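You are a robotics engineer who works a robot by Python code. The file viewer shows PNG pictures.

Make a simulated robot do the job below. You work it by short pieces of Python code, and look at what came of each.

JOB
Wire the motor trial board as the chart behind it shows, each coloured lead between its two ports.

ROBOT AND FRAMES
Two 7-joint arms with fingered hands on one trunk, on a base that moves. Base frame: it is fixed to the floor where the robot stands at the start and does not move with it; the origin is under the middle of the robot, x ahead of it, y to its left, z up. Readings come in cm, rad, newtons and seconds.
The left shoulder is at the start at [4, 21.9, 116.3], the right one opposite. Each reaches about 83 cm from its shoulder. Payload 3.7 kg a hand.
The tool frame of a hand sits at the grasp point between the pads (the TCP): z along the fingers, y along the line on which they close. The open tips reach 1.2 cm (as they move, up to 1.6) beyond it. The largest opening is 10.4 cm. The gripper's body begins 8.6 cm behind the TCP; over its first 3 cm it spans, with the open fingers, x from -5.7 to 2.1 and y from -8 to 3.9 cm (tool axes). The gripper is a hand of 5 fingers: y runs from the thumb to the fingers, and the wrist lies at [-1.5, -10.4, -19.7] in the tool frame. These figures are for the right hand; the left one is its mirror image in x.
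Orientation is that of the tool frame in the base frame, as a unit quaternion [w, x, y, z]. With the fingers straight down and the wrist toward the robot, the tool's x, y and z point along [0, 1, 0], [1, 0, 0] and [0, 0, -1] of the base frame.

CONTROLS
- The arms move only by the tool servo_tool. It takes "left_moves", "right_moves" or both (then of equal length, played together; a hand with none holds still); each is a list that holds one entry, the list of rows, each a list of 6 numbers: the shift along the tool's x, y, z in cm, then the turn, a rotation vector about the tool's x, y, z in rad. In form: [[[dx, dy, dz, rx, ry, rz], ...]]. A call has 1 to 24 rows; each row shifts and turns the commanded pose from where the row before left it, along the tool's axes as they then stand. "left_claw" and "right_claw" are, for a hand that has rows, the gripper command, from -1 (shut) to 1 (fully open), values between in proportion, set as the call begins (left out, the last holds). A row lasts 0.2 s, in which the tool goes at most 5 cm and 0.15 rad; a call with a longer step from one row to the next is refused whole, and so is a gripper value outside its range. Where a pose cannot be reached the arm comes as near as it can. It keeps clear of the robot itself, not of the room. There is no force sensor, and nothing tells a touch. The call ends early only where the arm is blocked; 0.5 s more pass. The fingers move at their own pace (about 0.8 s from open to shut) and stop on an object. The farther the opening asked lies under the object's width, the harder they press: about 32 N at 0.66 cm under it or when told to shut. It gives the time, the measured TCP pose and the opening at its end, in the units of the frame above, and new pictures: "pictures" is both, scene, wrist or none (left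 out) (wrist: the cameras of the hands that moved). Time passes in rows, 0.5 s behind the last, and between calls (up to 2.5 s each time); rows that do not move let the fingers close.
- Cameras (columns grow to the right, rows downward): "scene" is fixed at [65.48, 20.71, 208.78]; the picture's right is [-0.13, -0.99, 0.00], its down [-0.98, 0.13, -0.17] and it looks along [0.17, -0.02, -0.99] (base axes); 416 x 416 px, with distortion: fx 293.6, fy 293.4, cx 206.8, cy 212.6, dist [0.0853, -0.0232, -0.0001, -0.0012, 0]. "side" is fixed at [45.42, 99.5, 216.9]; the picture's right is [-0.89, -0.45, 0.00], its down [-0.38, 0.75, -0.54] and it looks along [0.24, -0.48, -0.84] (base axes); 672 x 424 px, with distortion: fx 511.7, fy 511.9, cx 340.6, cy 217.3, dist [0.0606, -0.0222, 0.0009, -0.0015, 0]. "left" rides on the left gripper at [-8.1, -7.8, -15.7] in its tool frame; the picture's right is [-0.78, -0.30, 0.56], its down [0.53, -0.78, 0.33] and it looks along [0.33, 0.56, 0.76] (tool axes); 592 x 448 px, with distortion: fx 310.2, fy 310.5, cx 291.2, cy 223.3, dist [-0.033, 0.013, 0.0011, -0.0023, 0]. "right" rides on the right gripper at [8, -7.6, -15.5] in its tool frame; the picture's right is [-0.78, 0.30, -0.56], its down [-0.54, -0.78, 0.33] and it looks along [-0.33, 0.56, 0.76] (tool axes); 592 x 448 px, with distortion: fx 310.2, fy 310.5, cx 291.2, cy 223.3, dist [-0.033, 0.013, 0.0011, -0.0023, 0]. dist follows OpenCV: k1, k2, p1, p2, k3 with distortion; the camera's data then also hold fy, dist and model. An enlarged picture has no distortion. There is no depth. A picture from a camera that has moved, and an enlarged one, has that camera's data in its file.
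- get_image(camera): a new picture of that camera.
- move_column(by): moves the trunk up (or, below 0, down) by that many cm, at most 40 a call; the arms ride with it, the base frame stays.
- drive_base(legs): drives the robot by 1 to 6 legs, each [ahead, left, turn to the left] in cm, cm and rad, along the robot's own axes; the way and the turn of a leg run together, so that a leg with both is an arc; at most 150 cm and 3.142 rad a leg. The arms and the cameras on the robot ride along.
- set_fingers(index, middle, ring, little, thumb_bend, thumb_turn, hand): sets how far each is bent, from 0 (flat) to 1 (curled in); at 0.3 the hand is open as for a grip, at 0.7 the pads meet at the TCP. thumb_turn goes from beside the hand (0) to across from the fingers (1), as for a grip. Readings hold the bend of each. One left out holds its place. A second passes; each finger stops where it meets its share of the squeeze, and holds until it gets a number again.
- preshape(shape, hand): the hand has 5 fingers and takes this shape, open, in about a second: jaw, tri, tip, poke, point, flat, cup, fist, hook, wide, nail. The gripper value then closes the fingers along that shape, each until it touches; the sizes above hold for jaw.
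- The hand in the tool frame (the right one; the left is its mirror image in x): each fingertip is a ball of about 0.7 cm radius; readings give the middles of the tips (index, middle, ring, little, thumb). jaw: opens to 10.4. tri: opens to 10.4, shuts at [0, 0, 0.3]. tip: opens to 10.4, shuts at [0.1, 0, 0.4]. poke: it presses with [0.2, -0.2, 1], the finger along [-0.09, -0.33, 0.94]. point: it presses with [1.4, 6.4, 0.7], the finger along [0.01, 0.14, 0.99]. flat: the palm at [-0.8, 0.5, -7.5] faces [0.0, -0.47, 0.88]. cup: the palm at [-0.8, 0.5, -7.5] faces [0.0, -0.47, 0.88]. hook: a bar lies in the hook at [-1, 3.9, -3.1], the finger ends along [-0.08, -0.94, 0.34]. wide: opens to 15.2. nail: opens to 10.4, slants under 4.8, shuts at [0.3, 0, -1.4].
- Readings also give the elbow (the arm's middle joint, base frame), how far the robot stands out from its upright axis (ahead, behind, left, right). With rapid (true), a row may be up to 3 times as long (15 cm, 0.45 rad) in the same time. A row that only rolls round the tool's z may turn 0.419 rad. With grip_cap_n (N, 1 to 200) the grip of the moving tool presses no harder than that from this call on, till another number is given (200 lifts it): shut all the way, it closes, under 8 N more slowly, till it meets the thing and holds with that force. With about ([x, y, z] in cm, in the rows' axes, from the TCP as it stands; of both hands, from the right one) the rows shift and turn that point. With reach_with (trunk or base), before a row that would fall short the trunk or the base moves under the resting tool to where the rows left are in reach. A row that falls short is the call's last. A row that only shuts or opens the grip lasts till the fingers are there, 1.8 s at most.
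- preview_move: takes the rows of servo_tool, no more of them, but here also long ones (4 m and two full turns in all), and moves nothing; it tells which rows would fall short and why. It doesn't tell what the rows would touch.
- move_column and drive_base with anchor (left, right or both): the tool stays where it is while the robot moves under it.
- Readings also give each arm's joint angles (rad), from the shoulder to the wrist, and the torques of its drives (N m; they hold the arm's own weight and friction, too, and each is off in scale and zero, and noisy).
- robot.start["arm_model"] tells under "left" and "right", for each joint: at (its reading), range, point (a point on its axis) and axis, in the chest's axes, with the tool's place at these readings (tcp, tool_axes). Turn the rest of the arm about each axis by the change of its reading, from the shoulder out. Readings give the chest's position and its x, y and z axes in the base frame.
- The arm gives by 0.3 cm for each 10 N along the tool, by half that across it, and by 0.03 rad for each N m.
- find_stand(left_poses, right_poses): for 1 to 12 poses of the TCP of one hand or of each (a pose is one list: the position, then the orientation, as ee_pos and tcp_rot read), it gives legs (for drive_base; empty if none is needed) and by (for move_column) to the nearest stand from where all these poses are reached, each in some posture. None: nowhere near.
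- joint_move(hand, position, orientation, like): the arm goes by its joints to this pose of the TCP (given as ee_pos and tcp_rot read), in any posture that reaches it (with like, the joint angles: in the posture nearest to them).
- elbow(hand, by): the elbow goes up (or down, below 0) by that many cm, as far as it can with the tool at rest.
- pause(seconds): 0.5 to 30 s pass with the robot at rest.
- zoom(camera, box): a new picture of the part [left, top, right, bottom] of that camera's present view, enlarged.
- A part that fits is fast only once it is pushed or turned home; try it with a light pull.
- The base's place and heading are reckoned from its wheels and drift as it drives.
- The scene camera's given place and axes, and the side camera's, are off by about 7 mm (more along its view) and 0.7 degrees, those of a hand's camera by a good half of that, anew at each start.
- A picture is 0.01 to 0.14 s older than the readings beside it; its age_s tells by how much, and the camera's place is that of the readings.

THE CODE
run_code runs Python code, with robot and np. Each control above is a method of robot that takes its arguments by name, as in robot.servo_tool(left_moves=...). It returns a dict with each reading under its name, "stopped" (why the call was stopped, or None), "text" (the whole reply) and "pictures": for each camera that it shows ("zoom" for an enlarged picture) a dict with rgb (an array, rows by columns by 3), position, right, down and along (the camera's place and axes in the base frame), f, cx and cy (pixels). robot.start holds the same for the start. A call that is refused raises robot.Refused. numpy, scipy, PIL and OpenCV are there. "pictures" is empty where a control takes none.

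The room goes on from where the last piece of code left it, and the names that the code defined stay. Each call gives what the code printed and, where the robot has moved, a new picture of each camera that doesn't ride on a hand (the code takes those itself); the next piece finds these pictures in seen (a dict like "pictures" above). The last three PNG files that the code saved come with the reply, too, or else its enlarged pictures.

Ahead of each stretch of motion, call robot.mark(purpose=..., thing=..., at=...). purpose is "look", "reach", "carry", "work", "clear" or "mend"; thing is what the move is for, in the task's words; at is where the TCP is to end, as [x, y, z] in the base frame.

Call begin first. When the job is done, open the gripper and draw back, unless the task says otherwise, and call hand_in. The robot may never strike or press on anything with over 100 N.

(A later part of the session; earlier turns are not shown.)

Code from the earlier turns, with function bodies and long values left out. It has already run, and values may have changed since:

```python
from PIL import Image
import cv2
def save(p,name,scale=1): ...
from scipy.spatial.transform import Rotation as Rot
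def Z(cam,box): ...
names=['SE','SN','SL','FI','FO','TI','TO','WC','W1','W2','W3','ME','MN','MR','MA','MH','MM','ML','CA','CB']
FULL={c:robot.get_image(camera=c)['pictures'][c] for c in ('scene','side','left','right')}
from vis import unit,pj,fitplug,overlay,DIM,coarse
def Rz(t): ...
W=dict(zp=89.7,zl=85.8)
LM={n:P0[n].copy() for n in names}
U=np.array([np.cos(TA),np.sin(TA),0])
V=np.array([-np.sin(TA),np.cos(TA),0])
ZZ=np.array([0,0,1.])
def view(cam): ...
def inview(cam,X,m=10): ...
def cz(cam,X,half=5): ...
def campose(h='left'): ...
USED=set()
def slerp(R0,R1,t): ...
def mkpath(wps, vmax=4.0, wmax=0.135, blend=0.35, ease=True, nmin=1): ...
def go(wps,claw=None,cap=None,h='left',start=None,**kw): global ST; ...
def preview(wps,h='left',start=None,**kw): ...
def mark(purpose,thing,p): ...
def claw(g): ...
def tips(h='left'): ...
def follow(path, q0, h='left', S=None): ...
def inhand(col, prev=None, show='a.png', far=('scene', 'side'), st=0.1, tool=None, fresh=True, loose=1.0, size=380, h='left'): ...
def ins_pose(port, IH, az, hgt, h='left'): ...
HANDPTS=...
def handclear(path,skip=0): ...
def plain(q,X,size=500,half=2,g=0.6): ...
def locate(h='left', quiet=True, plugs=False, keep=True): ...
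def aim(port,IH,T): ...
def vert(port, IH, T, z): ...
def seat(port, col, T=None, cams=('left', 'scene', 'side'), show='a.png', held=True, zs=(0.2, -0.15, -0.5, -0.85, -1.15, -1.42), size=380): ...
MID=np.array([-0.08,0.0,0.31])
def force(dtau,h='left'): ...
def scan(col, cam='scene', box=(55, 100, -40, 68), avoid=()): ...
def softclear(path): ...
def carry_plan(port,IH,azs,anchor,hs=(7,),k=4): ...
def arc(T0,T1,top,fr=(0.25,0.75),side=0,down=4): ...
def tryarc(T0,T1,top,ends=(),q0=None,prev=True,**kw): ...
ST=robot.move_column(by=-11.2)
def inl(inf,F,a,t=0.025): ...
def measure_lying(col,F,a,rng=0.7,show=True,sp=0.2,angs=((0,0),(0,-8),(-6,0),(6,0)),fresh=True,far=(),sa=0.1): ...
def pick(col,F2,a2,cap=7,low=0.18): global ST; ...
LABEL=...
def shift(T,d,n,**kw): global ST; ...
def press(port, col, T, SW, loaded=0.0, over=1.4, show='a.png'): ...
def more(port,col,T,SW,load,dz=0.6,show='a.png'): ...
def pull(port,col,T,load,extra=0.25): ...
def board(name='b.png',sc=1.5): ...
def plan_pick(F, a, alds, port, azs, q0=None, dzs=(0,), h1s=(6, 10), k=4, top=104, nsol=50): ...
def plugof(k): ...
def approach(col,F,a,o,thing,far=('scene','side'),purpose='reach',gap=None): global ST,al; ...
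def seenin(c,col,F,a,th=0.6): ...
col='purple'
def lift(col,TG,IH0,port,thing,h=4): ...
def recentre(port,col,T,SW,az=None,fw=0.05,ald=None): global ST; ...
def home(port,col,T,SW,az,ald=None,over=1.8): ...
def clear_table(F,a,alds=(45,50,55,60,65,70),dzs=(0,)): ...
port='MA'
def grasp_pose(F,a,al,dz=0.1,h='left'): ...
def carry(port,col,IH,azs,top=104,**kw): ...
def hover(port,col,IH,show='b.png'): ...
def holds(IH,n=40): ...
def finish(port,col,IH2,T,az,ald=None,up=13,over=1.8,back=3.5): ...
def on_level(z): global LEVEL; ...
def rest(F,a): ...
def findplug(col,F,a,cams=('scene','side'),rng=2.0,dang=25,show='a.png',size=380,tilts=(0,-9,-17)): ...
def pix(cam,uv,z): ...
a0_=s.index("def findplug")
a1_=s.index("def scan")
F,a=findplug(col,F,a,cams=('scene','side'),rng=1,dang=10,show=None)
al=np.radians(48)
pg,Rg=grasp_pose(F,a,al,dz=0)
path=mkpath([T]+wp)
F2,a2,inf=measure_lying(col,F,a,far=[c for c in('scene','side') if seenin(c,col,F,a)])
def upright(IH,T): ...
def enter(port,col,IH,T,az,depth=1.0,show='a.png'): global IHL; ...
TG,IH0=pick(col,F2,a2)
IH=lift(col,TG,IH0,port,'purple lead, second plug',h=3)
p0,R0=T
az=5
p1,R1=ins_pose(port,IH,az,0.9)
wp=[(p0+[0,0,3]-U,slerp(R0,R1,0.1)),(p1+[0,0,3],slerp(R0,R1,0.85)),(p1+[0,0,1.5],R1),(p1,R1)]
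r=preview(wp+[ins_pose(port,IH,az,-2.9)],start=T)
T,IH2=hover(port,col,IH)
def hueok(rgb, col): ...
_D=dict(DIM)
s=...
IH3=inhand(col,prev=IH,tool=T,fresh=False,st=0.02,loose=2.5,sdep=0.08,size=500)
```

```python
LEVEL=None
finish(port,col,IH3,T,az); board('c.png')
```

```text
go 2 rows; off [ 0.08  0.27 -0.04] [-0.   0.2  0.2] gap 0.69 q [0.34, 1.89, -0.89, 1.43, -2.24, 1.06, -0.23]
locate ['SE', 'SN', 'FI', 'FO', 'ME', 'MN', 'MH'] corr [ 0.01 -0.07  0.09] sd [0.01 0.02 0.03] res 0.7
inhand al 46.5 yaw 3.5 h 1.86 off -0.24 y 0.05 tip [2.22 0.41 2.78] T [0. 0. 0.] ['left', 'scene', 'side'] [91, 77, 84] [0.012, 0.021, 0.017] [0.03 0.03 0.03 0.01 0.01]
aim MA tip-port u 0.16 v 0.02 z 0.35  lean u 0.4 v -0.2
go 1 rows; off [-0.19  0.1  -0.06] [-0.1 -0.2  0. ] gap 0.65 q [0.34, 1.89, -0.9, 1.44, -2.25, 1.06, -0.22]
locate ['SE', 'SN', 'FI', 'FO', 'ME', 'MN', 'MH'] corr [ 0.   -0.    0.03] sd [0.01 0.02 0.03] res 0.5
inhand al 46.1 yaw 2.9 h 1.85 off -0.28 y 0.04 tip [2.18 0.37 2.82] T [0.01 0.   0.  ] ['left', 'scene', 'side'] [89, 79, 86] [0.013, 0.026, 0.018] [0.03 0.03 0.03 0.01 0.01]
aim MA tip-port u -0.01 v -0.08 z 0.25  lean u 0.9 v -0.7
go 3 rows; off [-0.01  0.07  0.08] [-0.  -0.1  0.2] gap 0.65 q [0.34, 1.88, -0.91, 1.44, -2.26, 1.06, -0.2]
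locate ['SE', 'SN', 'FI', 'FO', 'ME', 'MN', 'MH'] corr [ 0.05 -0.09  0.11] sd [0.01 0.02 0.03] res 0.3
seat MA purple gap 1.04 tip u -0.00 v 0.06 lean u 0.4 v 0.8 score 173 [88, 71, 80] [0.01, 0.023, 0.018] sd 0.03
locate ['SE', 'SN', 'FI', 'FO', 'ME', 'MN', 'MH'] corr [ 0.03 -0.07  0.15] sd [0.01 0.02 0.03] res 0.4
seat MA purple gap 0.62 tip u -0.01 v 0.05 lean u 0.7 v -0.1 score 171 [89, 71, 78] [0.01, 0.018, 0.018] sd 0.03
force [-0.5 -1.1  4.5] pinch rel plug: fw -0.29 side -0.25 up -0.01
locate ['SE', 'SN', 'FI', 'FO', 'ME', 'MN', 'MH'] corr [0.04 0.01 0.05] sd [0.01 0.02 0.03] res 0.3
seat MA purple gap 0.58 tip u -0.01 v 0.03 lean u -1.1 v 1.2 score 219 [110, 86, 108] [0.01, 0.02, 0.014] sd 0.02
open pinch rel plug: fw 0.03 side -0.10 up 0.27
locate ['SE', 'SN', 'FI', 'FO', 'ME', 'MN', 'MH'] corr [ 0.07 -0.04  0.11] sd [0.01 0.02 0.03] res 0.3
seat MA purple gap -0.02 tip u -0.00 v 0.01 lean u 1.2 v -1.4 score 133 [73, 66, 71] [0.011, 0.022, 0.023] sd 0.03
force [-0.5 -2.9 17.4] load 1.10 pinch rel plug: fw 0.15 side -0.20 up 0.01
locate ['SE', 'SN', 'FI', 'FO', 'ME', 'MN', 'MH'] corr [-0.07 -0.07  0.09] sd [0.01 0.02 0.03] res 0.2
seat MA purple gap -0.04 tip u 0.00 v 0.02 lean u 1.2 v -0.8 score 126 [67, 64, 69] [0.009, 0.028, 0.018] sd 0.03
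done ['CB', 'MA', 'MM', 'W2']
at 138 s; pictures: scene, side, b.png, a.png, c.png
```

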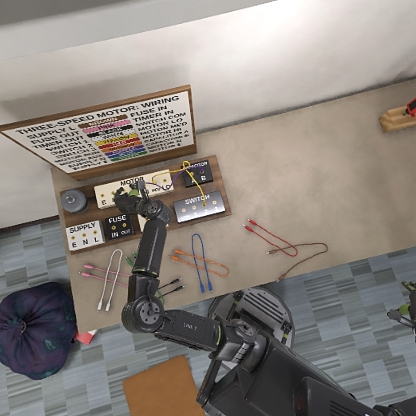

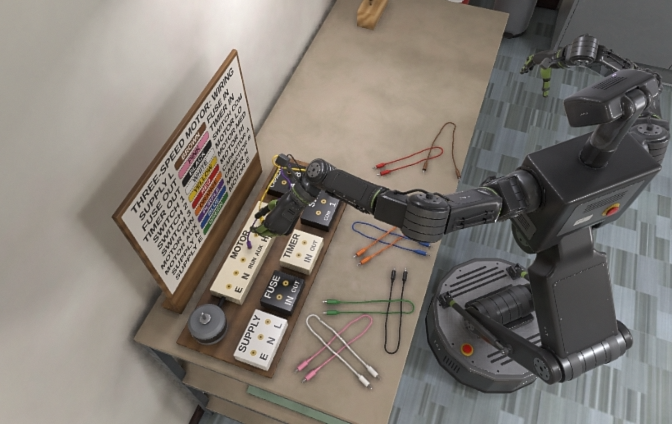

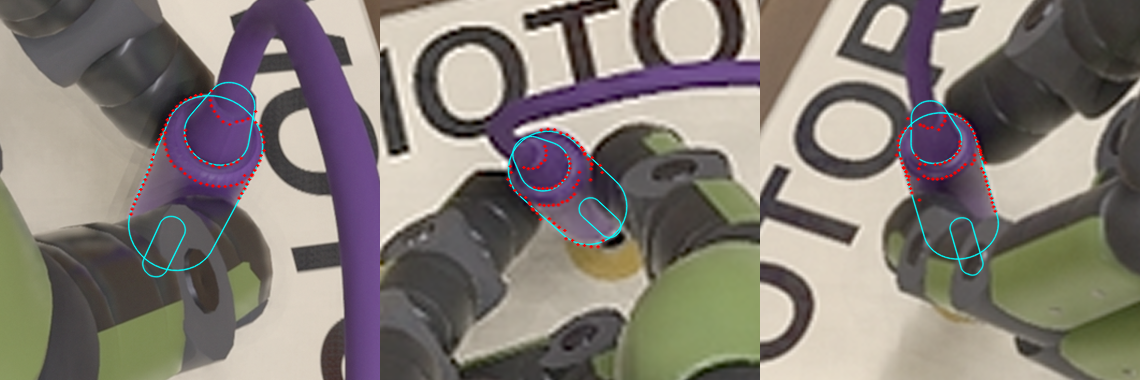

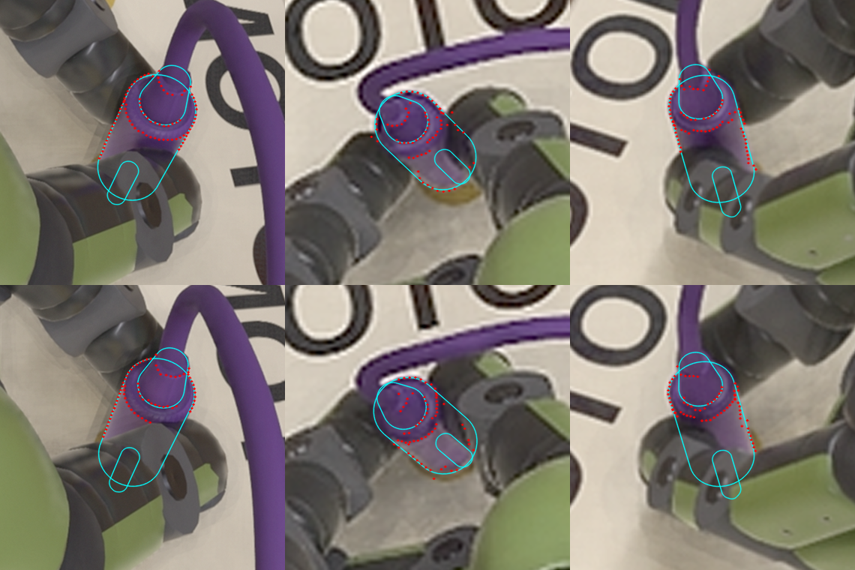

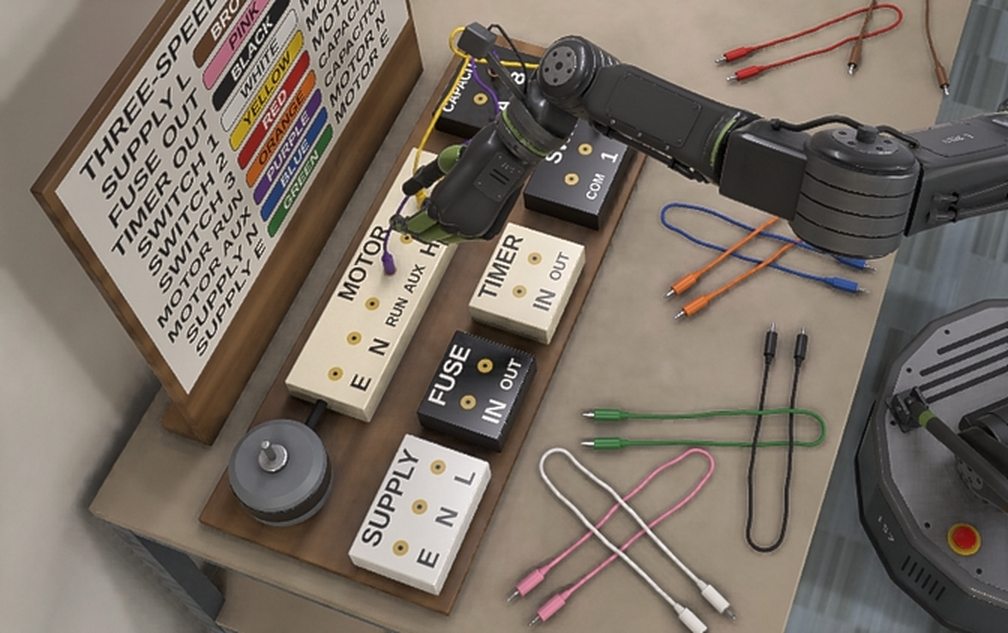

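```python
open('hand.py','a').write('''
def cablemap(cols,cams=('scene','side'),box=(78,114,-8,70),name='m.png',zr=(86,108)):
    # points that show a lead's colour in both fixed cameras
    res=0.3; us=np.arange(box[0],box[1],res); vs=np.arange(box[2],box[3],res); zs=np.arange(zr[0],zr[1],res); out={}; M={}
    for c in cams:
        M[c]=[cz(c,u*U+v*V+ZZ*95,19) for u in(96,) for v in np.arange(box[2]+11,box[3],21)]
    G=(us[:,None,None,None]*U+vs[None,:,None,None]*V+zs[None,None,:,None]*ZZ).reshape(-1,3).astype(np.float32)
    for col in cols:
        P=G
        for c in cams:
            hit=np.zeros(len(P),bool)
            for q in M[c]:
                m=cv2.dilate(colmask(q['rgb'],col).astype(np.uint8),np.ones((2,2),np.uint8)); uv=pj(q,P).round().astype(int); ok=(uv[:,0]>=0)&(uv[:,1]>=0)&(uv[:,0]<m.shape[1])&(uv[:,1]<m.shape[0]); hit[ok]|=m[uv[ok,1],uv[ok,0]]>0
            P=P[hit]
        out[col]=P
    s=12; im=np.full((int((box[1]-box[0])*s),int((box[3]-box[2])*s),3),235,np.uint8); px=lambda X:(int((box[3]-X@V)*s),int((box[1]-X@U)*s))
    C=dict(red=(220,0,0),orange=(255,130,0),yellow=(200,180,0),green=(0,150,0),blue=(0,60,220),purple=(130,0,180),pink=(255,110,170),brown=(120,60,20),white=(120,120,120),black=(0,0,0))
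    for n in names: cv2.circle(im,px(LM[n]),8,(0,0,0),1); cv2.putText(im,n,(px(LM[n])[0]-10,px(LM[n])[1]+22),0,0.4,(0,0,0))
    for col,P in out.items():
        P=P[P[:,2]>W['zp']+0.3] if col=='yellow' else P; lab=[]
        for X in P: cv2.circle(im,px(X),1,C[col],-1)
        for X in P[np.argsort(-P[:,2])]:
            if all(np.linalg.norm(X[:2]-Y)>4 for Y in lab) and (np.linalg.norm(P-X,axis=1)<1).sum()>5: lab.append(X[:2]); cv2.putText(im,'%.0f'%(X[2]-W['zp']),(px(X)[0]+4,px(X)[1]-4),0,0.45,C[col],1,cv2.LINE_AA)
    Image.fromarray(im).save(name); return out
''')
exec(open('hand.py').read())
col='red'; port='W3'
for i in(0,1):
    F,a=findplug(col,*plugof((col,i)),rng=0.8,dang=8,show=None)
    O=plan_pick(F,a,(45,),port,(-15,0,15),dzs=(0,6,11),h1s=(6,10),k=2)
CM=cablemap(['yellow','purple'])
```

```text
plug red u,v [80.9 -8.4] rest -0.02 az 44 tilt -0.0 [0.93, 0.82] [74, 90] [0.009, 0.009]
10.8 al 45 dz 0 h1 10 [-0.7, 2.4, 0.6, 2.3, -2.2, 1.5, -1.9] L=54 rot=157 dev=8.1 sink=0 hc=9.1 ac=15.3 mg=0.09 over=0 top=107 soft=4.4 
     -> az -15 [-0.7, 2.1, 0.1, 2.1, -2.3, 1.5, 0.3] e=0 mg=0.4 ac=12.6 n=23
11.0 al 45 dz 0 h1 6 [-0.8, 2.5, 0.5, 2.3, -2.3, 1.4, -1.8] L=55 rot=157 dev=9.1 sink=0 hc=5.9 ac=14.5 mg=0.05 over=0 top=108 soft=3.2 
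     -> az -15 [-0.7, 2.1, 0.1, 2.1, -2.3, 1.5, 0.3] e=0 mg=0.4 ac=12.6 n=23
plug red u,v [78.8 -6.1] rest -0.04 az 43 tilt -0.0 [0.94, 0.82] [75, 93] [0.009, 0.008]
10.7 al 45 dz 0 h1 10 [-0.7, 2.3, 0.5, 2.4, -2.2, 1.5, -1.9] L=52 rot=158 dev=7.9 sink=0 hc=8.1 ac=15.6 mg=0.1 over=0 top=106 soft=3.3 
     -> az -15 [-0.7, 2.1, 0.1, 2.1, -2.3, 1.5, 0.3] e=0 mg=0.4 ac=12.6 n=23
10.8 al 45 dz 0 h1 6 [-0.7, 2.5, 0.4, 2.4, -2.3, 1.4, -1.7] L=54 rot=158 dev=8.9 sink=0 hc=5.9 ac=14.5 mg=0.07 over=0 top=107 soft=2.1 
     -> az -15 [-0.7, 2.1, 0.1, 2.1, -2.3, 1.5, 0.3] e=0 mg=0.4 ac=12.6 n=23
at 138 s; pictures: m.png
```

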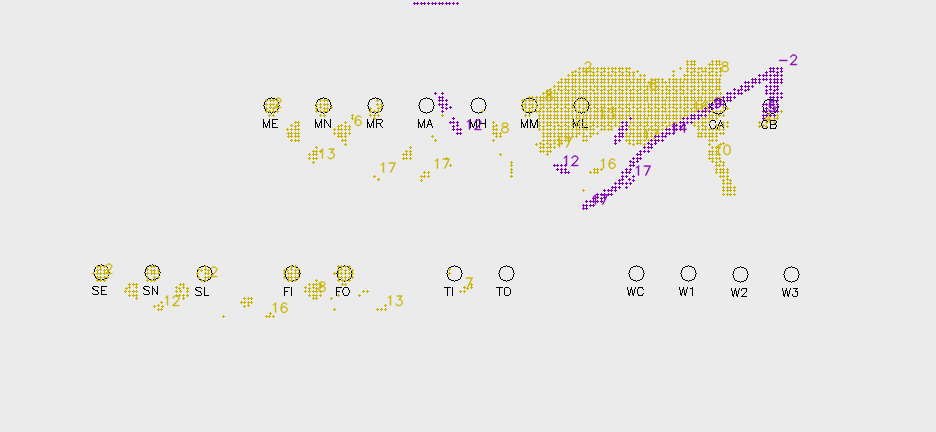

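```python
F,a=findplug(col,*plugof((col,0)),rng=0.8,dang=8,show=None); USED.update({(col,0),(col,1)})
O=plan_pick(F,a,(45,),port,(-15,0,15),h1s=(10,),k=1,nsol=90); o=O[0]; assert o[0]<12.5 and o[1]['soft']>0
F2,a2,inf=approach(col,F,a,o,'red lead, first plug'); assert inf['score']>55; im0=inf['im']
TG,IH0=pick(col,F2,a2); IH=lift(col,TG,IH0,port,'red lead, first plug'); assert holds(IH)
Image.fromarray(np.hstack([im0,IH[2]['im']])).save('a.png')
az=carry(port,col,IH,(0,-12,12),top=98,fr=(0.2,0.9),side=-2,down=2.5)
T,IH2=hover(port,col,IH)
```

```text
plug red u,v [80.9 -8.4] rest -0.02 az 44 tilt 0.0 [0.93, 0.81] [74, 90] [0.01, 0.007]
10.7 al 45 dz 0 h1 10 [-0.8, 2.4, 0.6, 2.3, -2.2, 1.5, -1.9] L=53 rot=157 dev=8 sink=0 hc=8.9 ac=15.5 mg=0.1 over=0 top=107 soft=4.2 
     -> az -15 [-0.7, 2.1, 0.1, 2.1, -2.3, 1.5, 0.3] e=0 mg=0.4 ac=12.6 n=23
jgo off [-0.11 -0.14 -0.07] q [-0.74, 2.35, 0.6, 2.3, -2.2, 1.51, -1.94] gap 2.12 t 141.5
go 4 rows; off [0.11 0.   0.13] [-0.4 -0.1 -0.3] gap 2.12 q [-0.98, 2.4, 0.54, 2.27, -2.42, 1.5, -1.74]
lying red 0.8 moved [ 0.01 -0.02  0.05] turn -0.6 tilt -0.4 rest 0.02 score 215 [122, 74, 64] [0.008, 0.02, 0.012] in tool [-1.34  0.01  1.58]
go 4 rows; off [-0.15 -0.05  0.15] [ 0.3 -0.2  0.3] gap 2.12 q [-1.04, 2.43, 0.53, 2.25, -2.44, 1.5, -1.7]
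touch [ 0.9 -0.1  0.7] down off [-0.1   0.03 -0.11] gap 0.27 t 145.3
go 3 rows; off [0.08 0.14 0.06] [-0.   0.1  0.4] gap 0.51 q [-0.91, 2.38, 0.55, 2.28, -2.35, 1.5, -1.8]
inhand al 45.9 yaw 0.2 h 1.99 off -0.28 y 0.03 tip [2.21 0.17 2.97] T [ 0.03  0.01 -0.07] ['left', 'scene', 'side'] [90, 42, 68] [0.009, 0.015, 0.014] [0.05 0.06 0.08 0.01 0.02]
22 e 0.000 [-0.81  2.28  0.23  1.98 -1.97  1.57  0.51] mg 0.29 hc 5.4 soft 2.1 every row is in reach
go 22 rows; off [ 0.22 -0.07  0.07] [-0.1  0.1 -0.5] gap 0.5 q [-0.71, 2.16, 0.33, 2.02, -2.01, 1.72, 0.37]
locate ['TI', 'TO', 'WC', 'MH', 'ML', 'CA'] corr [-0.03 -0.09 -0.04] sd [0.03 0.02 0.04] res 0.5
inhand al 52.6 yaw -1.8 h 1.97 off -0.36 y 0.02 tip [2.42 0.03 2.67] T [-0. -0. -0.] ['left', 'scene', 'side'] [95, 79, 80] [0.007, 0.02, 0.013] [0.03 0.04 0.03 0.01 0.02]
aim W3 tip-port u -0.10 v -0.43 z 1.14  lean u -6.8 v -2.0
at 152 s; pictures: scene, side, b.png
```

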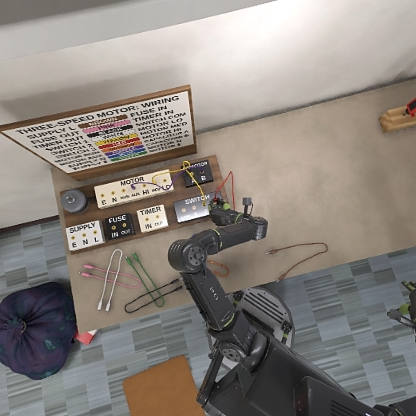

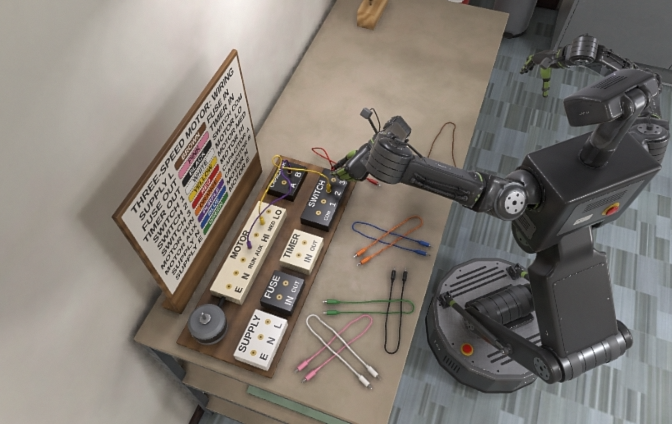

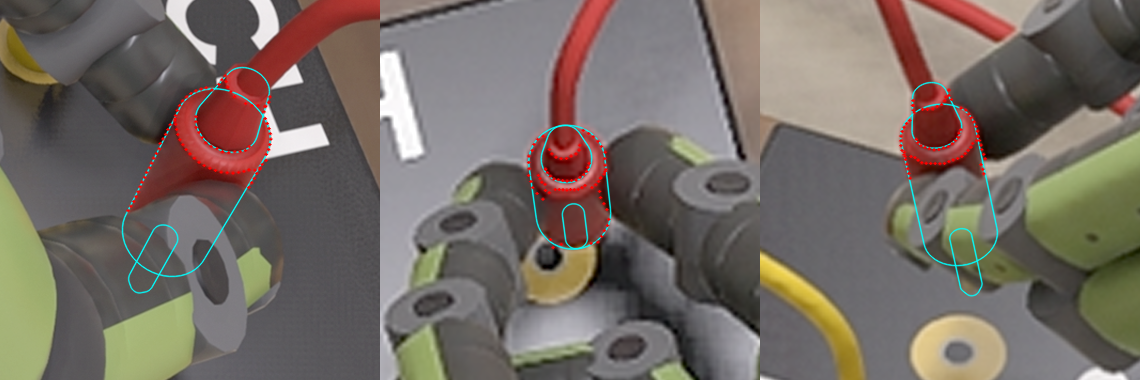

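```python
s=open('hand.py').read().replace("    print('locate',","    if not quiet or len(ob)<3 or np.abs(o.fun[6:]).max()>1.5: print('locate',"); open('hand.py','w').write(s); exec(s)
finish(port,col,IH2,T,az,ald=47)
sc_=scan(col,'side',box=(60,110,-35,-1)); save(Z('scene',[180,150,300,270]),'c.png',1.5)
```

```text
go 2 rows; off [-0.08  0.25  0.06] [-0.   0.1  0.6] gap 0.65 q [-0.78, 2.22, 0.28, 2.05, -2.07, 1.74, 0.55]
inhand al 53.2 yaw -2.0 h 2.08 off -0.32 y 0.05 tip [2.46 0.04 2.68] T [ 0. -0. -0.] ['left', 'scene', 'side'] [91, 81, 77] [0.008, 0.02, 0.011] [0.02 0.03 0.03 0.01 0.01]
aim W3 tip-port u -0.06 v 0.01 z 0.35  lean u -0.7 v -0.3
go 3 rows; off [-0.15  0.34 -0.06] [ 0.  -0.   0.1] gap 0.58 q [-0.8, 2.22, 0.28, 2.05, -2.08, 1.72, 0.56]
seat W3 red gap 1.05 tip u -0.01 v 0.03 lean u 1.0 v -2.6 score 180 [93, 80, 66] [0.01, 0.029, 0.011] sd 0.02
seat W3 red gap 0.60 tip u -0.01 v 0.02 lean u -0.2 v 0.2 score 192 [94, 78, 69] [0.008, 0.02, 0.01] sd 0.02
force [-1.1  0.1  6.7] pinch rel plug: fw -0.43 side -0.13 up 0.11
seat W3 red gap 0.61 tip u -0.02 v 0.01 lean u -2.4 v 0.6 score 239 [107, 91, 92] [0.013, 0.011, 0.014] sd 0.02
open pinch rel plug: fw -0.11 side -0.07 up 0.13
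seat W3 red gap -0.02 tip u -0.03 v 0.01 lean u -1.3 v 0.0 score 168 [90, 68, 61] [0.01, 0.018, 0.012] sd 0.02
force [-4.4  3.8 23.1] load 0.99 pinch rel plug: fw -0.29 side -0.20 up -0.24
seat W3 red gap -0.00 tip u -0.06 v 0.02 lean u -2.0 v 0.0 score 148 [80, 68, 58] [0.012, 0.028, 0.012] sd 0.02
done ['CB', 'MA', 'MM', 'W2', 'W3']
scan red 0.82 [78.6 -2.2] 170.0
scan red 0.48 [93.  -0.5] 120.0
at 161 s; pictures: scene, side, b.png, a.png, c.png
```

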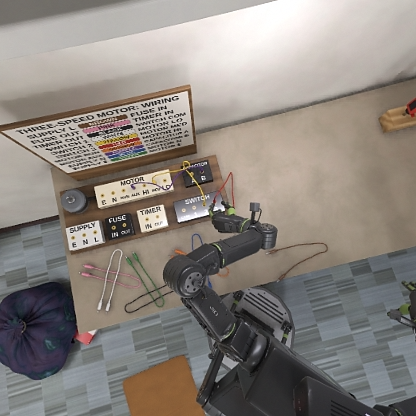

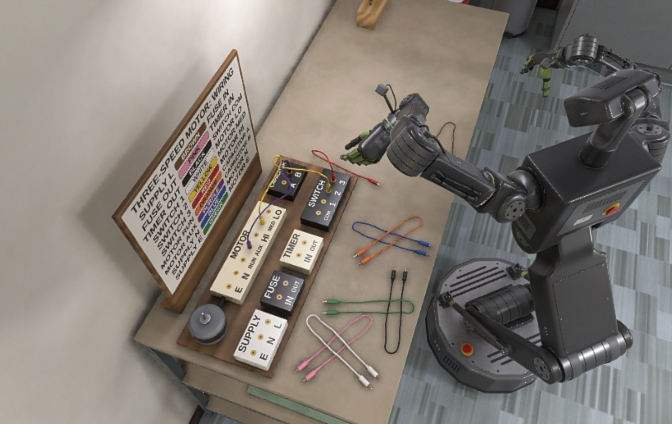

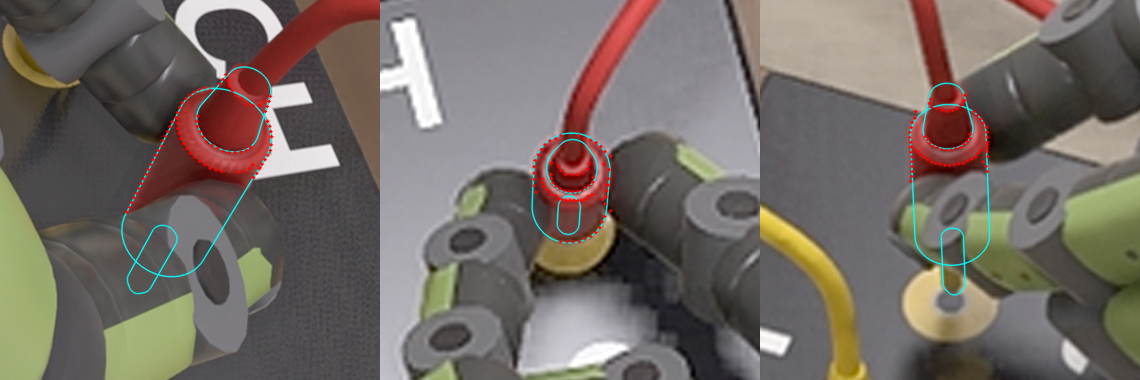

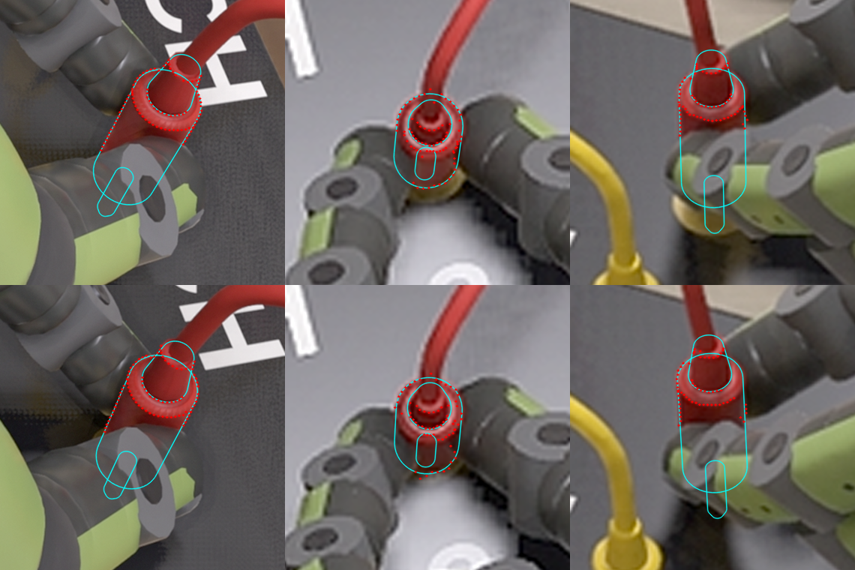

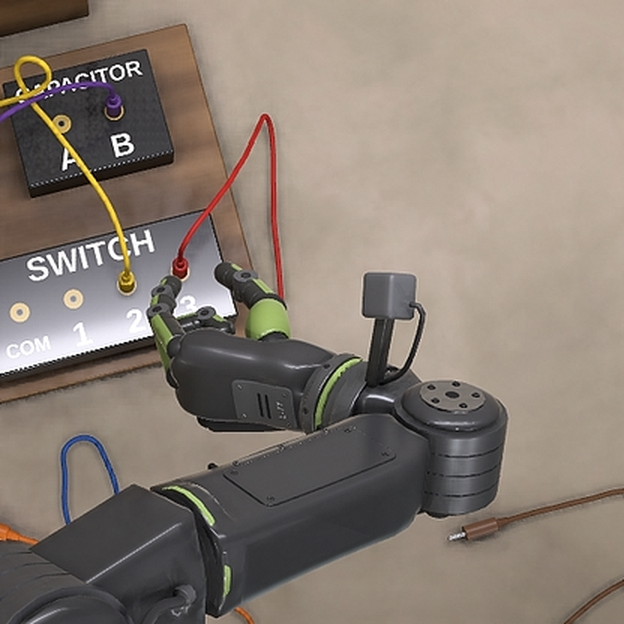

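```python
view('left'); F,a=sc_[0]; F,a=findplug(col,F,a,cams=('side','scene')+(('left',) if inview('left',F) else ())); port='MH'
def rows_to(F,a,ald,mid=8.5,side=0,prev=True,h=1.8):
    T=campose(); p0,R0=T; pg,Rg=grasp_pose(F,a,np.radians(ald),dz=0); m=p0*0.4+pg*0.6+side*V; m[2]=max(pg[2]+11,(p0[2]+pg[2])/2+mid*0.5)
    wp=[(m,slerp(R0,Rg,0.5)),(pg+[0,0,7],slerp(R0,Rg,0.92)),(pg+[0,0,4],Rg),(pg+[0,0,h],Rg)]; path=mkpath([T]+wp+[(pg,Rg)]); qs,e=follow(path,ST['left_joint angles'])
    r=preview(wp+[(pg,Rg)],start=T)['text'].split('\n')[0] if prev else ''
    print(ald,len(path),round(e,3),qs[-1].round(2),'soft',softclear(path[:-4]).round(1),'hard',handclear(path,1).min().round(1),r[:160]); return wp,r.startswith('every')
def approach_rows(col,F,a,ald,thing,purpose='reach',**kw):
    global al
    wp,ok=rows_to(F,a,ald,**kw); assert ok,'rows'
    al=np.radians(ald); mark(purpose,thing,grasp_pose(F,a,al)[0]); go(wp,start=campose())
    return measure_lying(col,F,a,far=[c for c in('scene','side') if seenin(c,col,F,a)],sa=0.2,angs=((0,0),(0,-8),(0,6),(5,-5),(-5,-5)))
for ald in(47,54,60): rows_to(F,a,ald)
```

```text
plug red u,v [78.6 -2.1] rest -0.00 az 166 tilt 0.2 [0.85, 0.0] [94] [0.007]
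47 14 0.086 [-1.12  2.54  0.32  1.25 -0.86  1.78 -1.13] soft 2.8 hard -0.7 left hand would fall short: row 14 (row 14: joint 1, 2 at its end (1 is at the shoulder); short by 2.0 cm and 0.0 rad; another posture of the arm reaches the la
54 13 0.022 [-1.12  2.54  0.35  1.27 -0.91  1.74 -1.03] soft 3.0 hard 0.1 every row is in reach
60 13 0.0 [-1.1   2.49  0.4   1.35 -1.    1.71 -0.91] soft 3.2 hard 0.8 every row is in reach
at 161 s; pictures: scene, side, a.png
```

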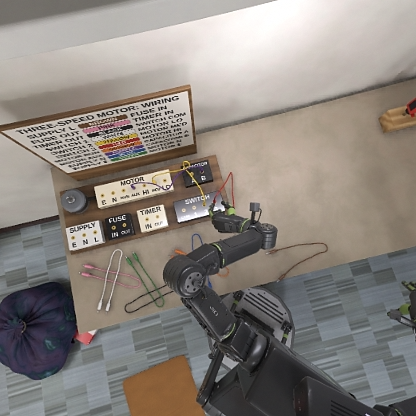

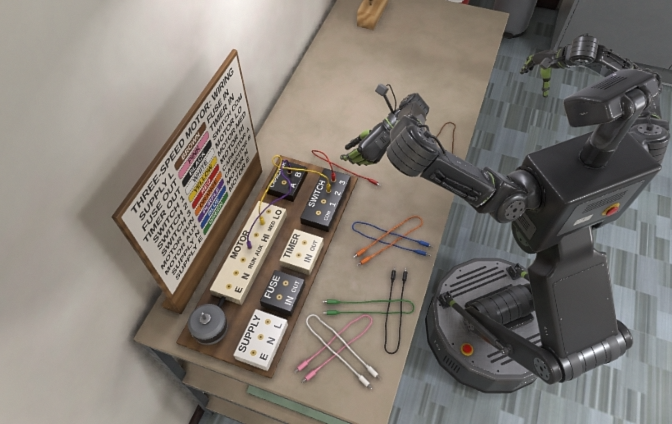

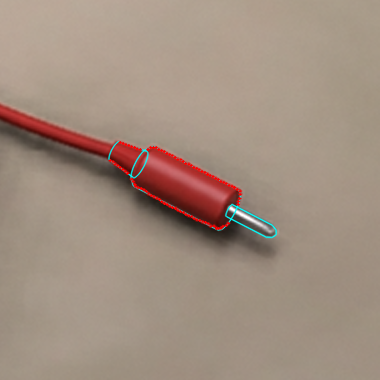

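```python
F2,a2,inf=approach_rows(col,F,a,58,'red lead, second plug'); save(FULL['left'],'b.png')
print(handclear([grasp_pose(F2,a2,al)],1))
```

```text
58 13 0.0 [-1.12  2.5   0.4   1.31 -0.98  1.73 -0.95] soft 3.1 hard 0.6 every row is in reach
go 12 rows; off [0.18 0.08 0.04] [-0.1  0.1  0.4] gap 2.39 q [-1.09, 2.44, 0.49, 1.34, -1.04, 1.81, -0.91]
lying red 0.72 moved [-0.17 -0.04  0.06] turn 0.5 tilt -0.4 rest 0.05 score 162 [121, 75] [0.012, 0.015] in tool [-0.72 -0.01  1.96]
[0.834]
at 164 s; pictures: scene, side, a.png, b.png
```

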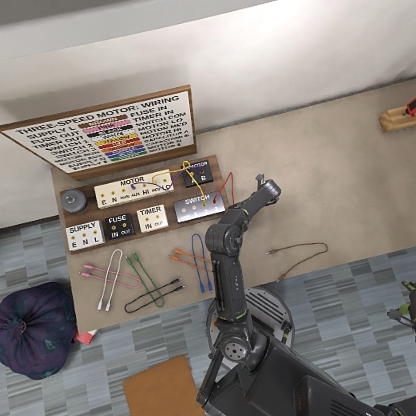

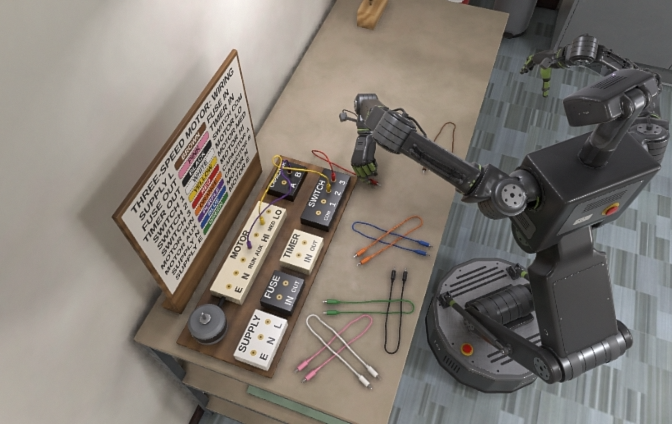

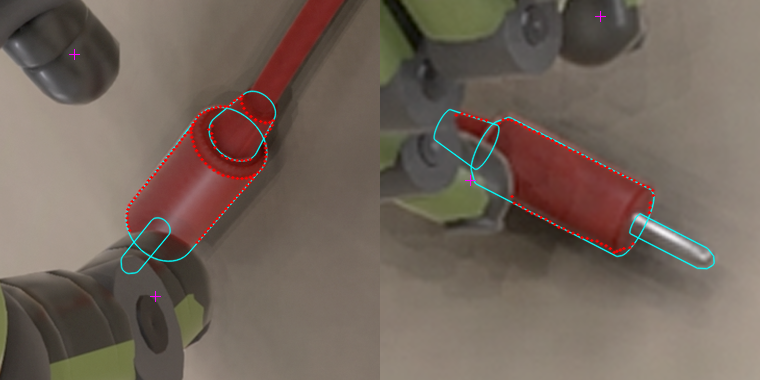

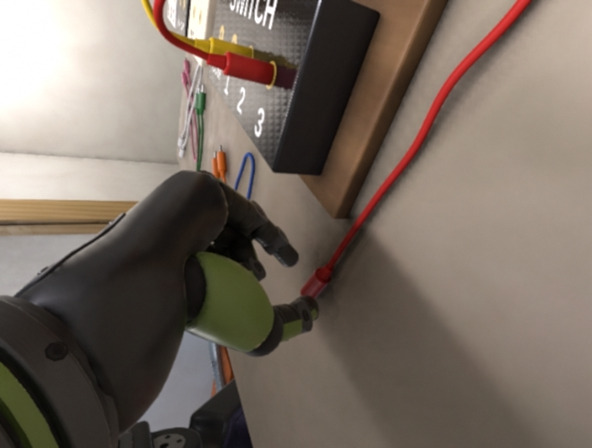

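```python
def arc(T0,T1,top,fr=(0.25,0.75),side=0,down=4,front=0):
    (p0,R0),(p1,R1)=T0,T1; out=[]; f_=unit([R1[0,2],R1[1,2],0]); pe=p1-front*f_
    for f,fR in zip((0.15,0.8),fr):
        p=p0+(pe-p0)*f; p[2]=top; p+=side*unit(np.cross(ZZ,p1-p0)); out.append((p,slerp(R0,R1,fR)))
    if front: return out+[(pe+[0,0,2],R1),(p1-0.3*front*f_+[0,0,0.5],R1),T1]
    return out+[(p1+[0,0,down],R1),T1]
al=np.radians(55); pg,Rg=grasp_pose(F2,a2,al); r=preview([(pg,Rg)],start=campose()); assert r['text'].startswith('every'),r['text']
TG,IH0=pick(col,F2,a2,cap=5); IH=lift(col,TG,IH0,port,'red lead, second plug'); assert holds(IH)
az=carry(port,col,IH,(5,15,-5),top=105,fr=(0.15,0.85),front=6,side=3)
T,IH2=hover(port,col,IH); save(FULL['left'],'c.png')
```

```text
go 3 rows; off [-0.01  0.05  0.22] [ 0.  -0.3 -0.2] gap 2.37 q [-1.15, 2.46, 0.5, 1.29, -1.02, 1.82, -0.96]
touch [ 0.9  1.6 -0.1] down off [0.18 0.02 0.11] gap 0.55 t 165.7
go 3 rows; off [0.03 0.08 0.06] [ 0.  -0.4 -0.2] gap 0.43 q [-1.06, 2.44, 0.48, 1.32, -1.01, 1.89, -0.96]
inhand al 55.7 yaw 0.5 h 1.70 off -0.32 y -0.13 tip [ 2.39 -0.04  2.4 ] T [ 0.08  0.06 -0.02] ['left', 'side'] [96, 58] [0.008, 0.019] [0.05 0.05 0.08 0.01 0.02]
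18 e 0.000 [ 0.08  1.79 -0.72  1.52 -2.52  1.19  0.12] mg 0.34 hc 4.2 soft -0.0 every row is in reach
go 18 rows; off [-0.11  0.28  0.22] [ 0.2 -0.2 -0.2] gap 0.34 q [0.26, 1.86, -0.81, 1.58, -2.47, 1.22, 0.04]
inhand al 43.0 yaw -6.9 h 1.82 off -0.46 y -0.05 tip [ 1.84 -0.44  3.  ] T [0. 0. 0.] ['left'] [19] [0.012] [0.13 0.24 0.16 0.03 0.13]
aim MH tip-port u 0.78 v -0.30 z 1.46  lean u 13.2 v -6.2
at 177 s; pictures: scene, side, a.png, b.png, c.png
```

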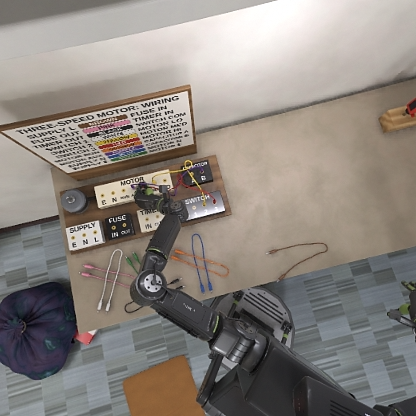

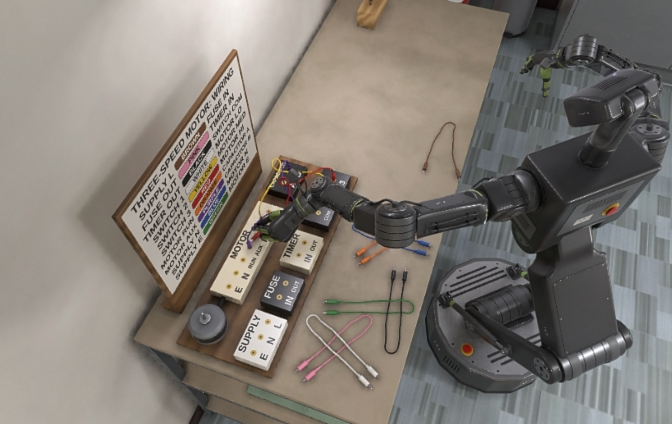

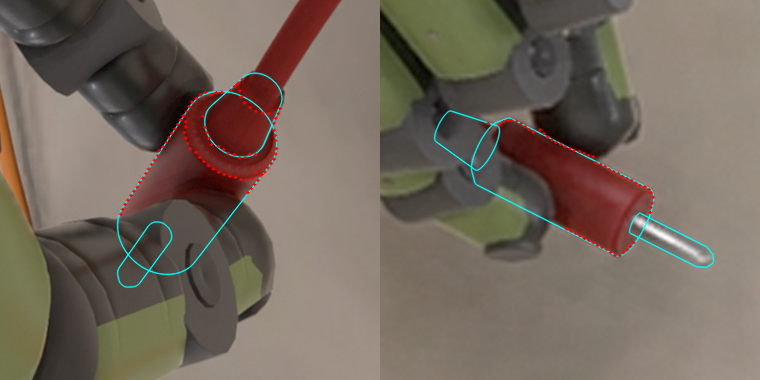

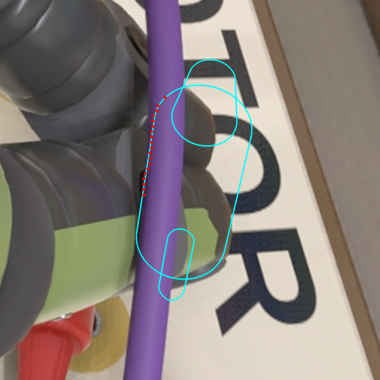

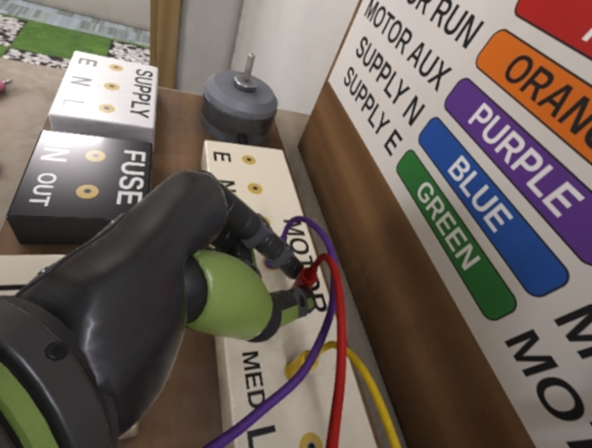

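```python
view('left'); X=LM['MH']+[0,0,1]
Image.fromarray(np.hstack([plain(cz(c,X,9),X,520,8,g=0.8) for c in('left','scene','side')])).save('a.png'); print(tips())
```

```text
(array([-0.07,  0.87,  0.36]), array([ 0.05, -1.21,  0.33]))
at 181 s; pictures: a.png
```

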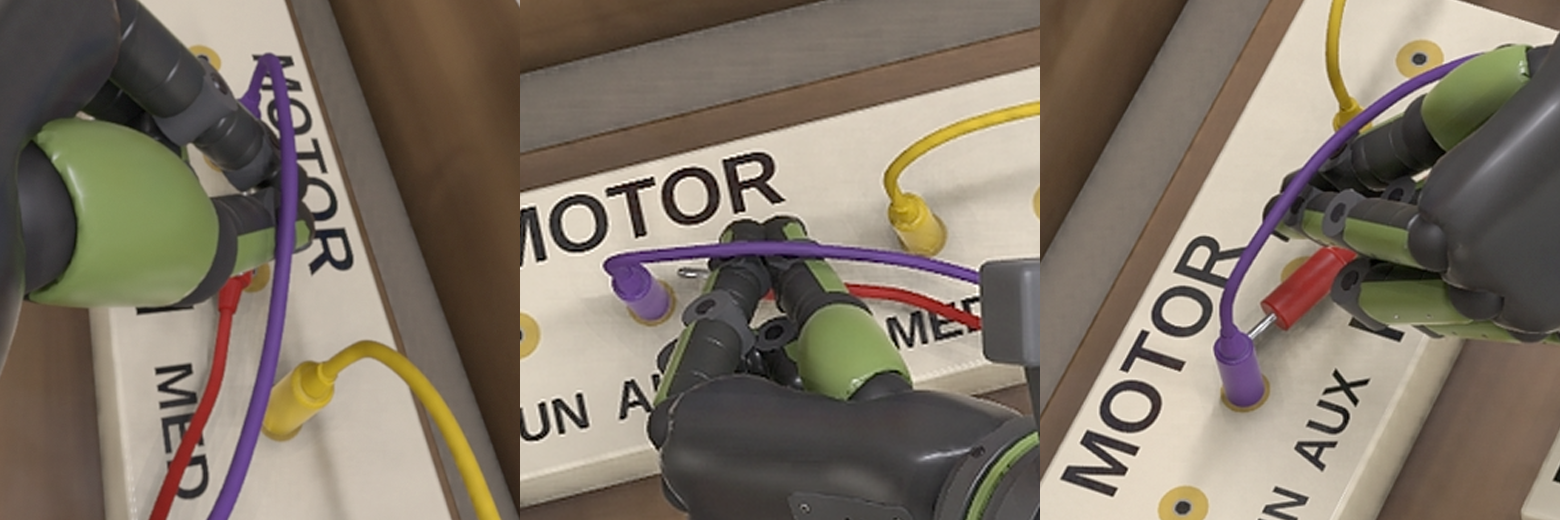

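```python
LEVEL=W['zp']+0.59
a=Rz(np.radians(68))@U; F,a=findplug(col,LM['MH']+1.6*V-0.3*U,a,cams=('side',),rng=1.5,dang=20)
HP0=HANDPTS.copy()
HANDPTS=np.array([[0,0,.4,.7],[-8.6,-8.5,-17,2.0],[4.2,2.5,-4.2,1],[4.6,2,-8,1.3],[4.5,-4,-12,1.6],[-1.2,3.3,-7,1.3],[-1,-4,-6,1.8],[1.5,-10.4,-19.7,6],[-0.2,3.4,-3.6,.9],[1,2.5,-2.5,1.1],[-0.1,2.6,-1.3,.85],[-0.1,-2.8,-1.8,.95],[-0.5,3.4,-5.3,1.0],[-1,0,-9,1.5],[2.6,2.5,-3.3,1]])
s=open('hand.py').read(); i=s.index('HANDPTS=np'); j=s.index('\n',i); s=s[:i]+'HANDPTS=np.array('+str(HANDPTS.tolist())+')'+s[j:]; open('hand.py','w').write(s)
T=campose(); p0,R0=T
for ald in(50,55,60):
    pg,Rg=grasp_pose(F,a,np.radians(ald),dz=0)
    wp=[(p0-4*U+[0,0,0.5],R0),(p0-5*U+[0,0,2.5],slerp(R0,Rg,0.3)),(pg-4.5*U+[0,0,3.5],slerp(R0,Rg,0.92)),(pg-1.5*U+[0,0,2.5],Rg),(pg+[0,0,1.6],Rg)]
    path=mkpath([T]+wp); print(ald,handclear(path,1).round(1),handclear([(pg,Rg)],1),preview(wp+[(pg,Rg)],start=T)['text'].split('\n')[0][:200])
```

```text
plug red u,v [105.3  32. ] rest -0.01 az 69 tilt -0.0 [0.75] [78] [0.021]
50 [2.7 3.4 4.3 5.3 6.  6.2 6.3 6.2 6.  5.8 5.5 5.3 5.1 5.  4.8 4.6 4.1 3.6 2.6 1.3 1.1] [0.291] every row is in reach
55 [2.7 3.3 4.2 5.2 6.  6.2 6.3 6.3 6.1 5.8 5.6 5.4 5.2 5.1 4.9 4.7 4.2 3.7 2.7 1.4 1.4] [0.575] every row is in reach
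60 [2.7 3.4 4.3 5.3 6.1 6.3 6.4 6.3 6.  5.8 5.6 5.4 5.2 5.1 4.9 4.4 3.9 2.9 1.6 1.7] [0.849] every row is in reach
at 184 s; pictures: scene, side, a.png
```

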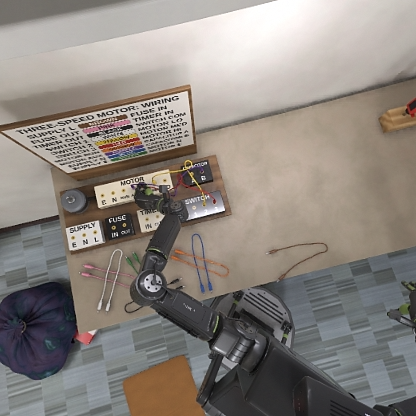

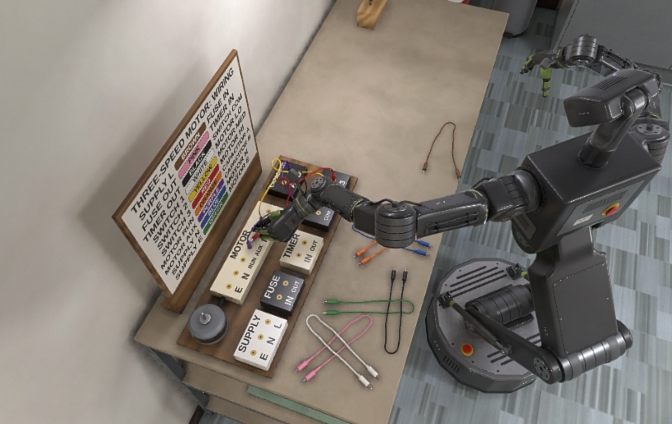

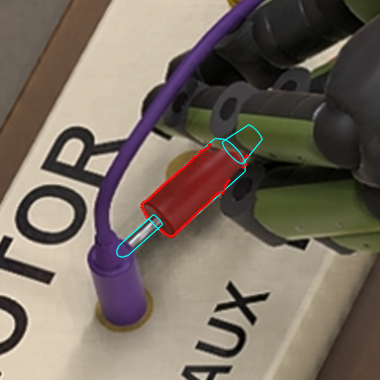

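```python
al=np.radians(55); pg,Rg=grasp_pose(F,a,al,dz=0)
wp=[(p0-4*U+[0,0,0.5],R0),(p0-5*U+[0,0,2.5],slerp(R0,Rg,0.3)),(pg-4.5*U+[0,0,3.5],slerp(R0,Rg,0.92)),(pg-1.5*U+[0,0,2.5],Rg),(pg+[0,0,1.6],Rg)]
mark('mend','red lead, second plug',pg); go(wp,start=T,claw=claw(2.0))
F2,a2,inf=measure_lying(col,F,a,far=[c for c in('scene','side') if seenin(c,col,F,a)]); save(FULL['left'],'b.png'); print(tips())
```

```text
go 21 rows; off [0.2  0.07 0.04] [-0.1  0.1  0.3] gap 2.03 q [-0.51, 2.31, -0.87, 1.36, -2.34, 0.03, -1.7]
lying red 0.47 moved [-0.45  0.22 -0.04] turn -3.5 tilt -0.0 rest -0.04 score 29 [42] [0.011] in tool [-0.83 -0.62  1.82]
(array([0.02, 1.57, 0.45]), array([-0.03, -1.81,  0.28]))
at 189 s; pictures: scene, side, a.png, b.png
```

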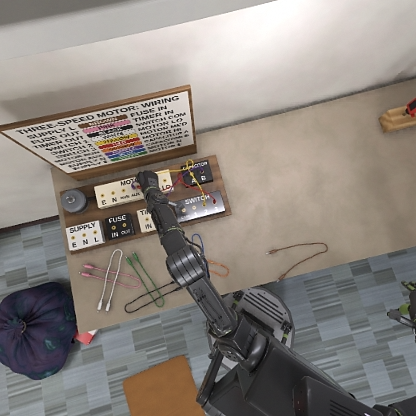

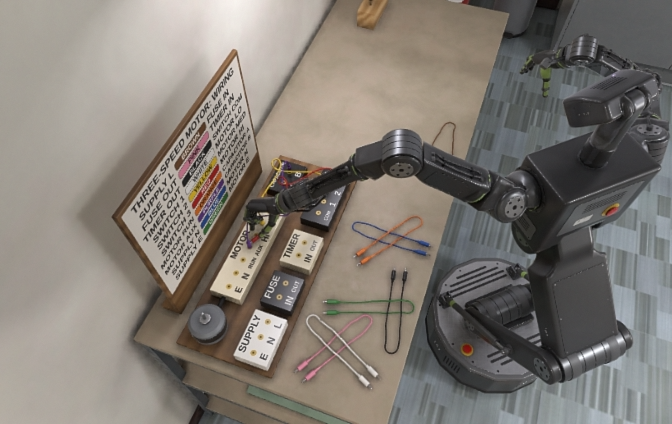

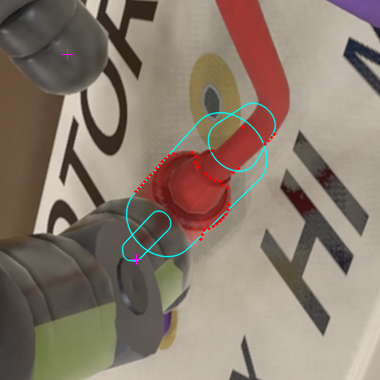

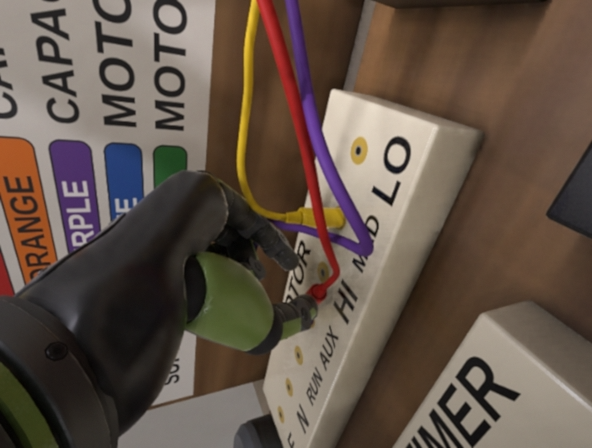

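```python
X=F-1.4*a; view('left')
Image.fromarray(np.hstack([plain(cz(c,X,6),X,420,5,g=0.8) for c in('left','scene','side')])).save('b.png')
F2,a2,inf=measure_lying(col,F-0.5*U,a,rng=1.2,sp=0.6,sa=0.4,far=('side',),angs=[(d,t) for d in(-10,-20,-30) for t in(0,-12,-20)])
```

```text
lying red 0.67 moved [0.04 0.93 0.26] turn -7.4 tilt -7.1 rest 0.08 score 113 [65, 77] [0.005, 0.017] in tool [-0.11 -0.81  1.9 ]
at 189 s; pictures: b.png, a.png
```

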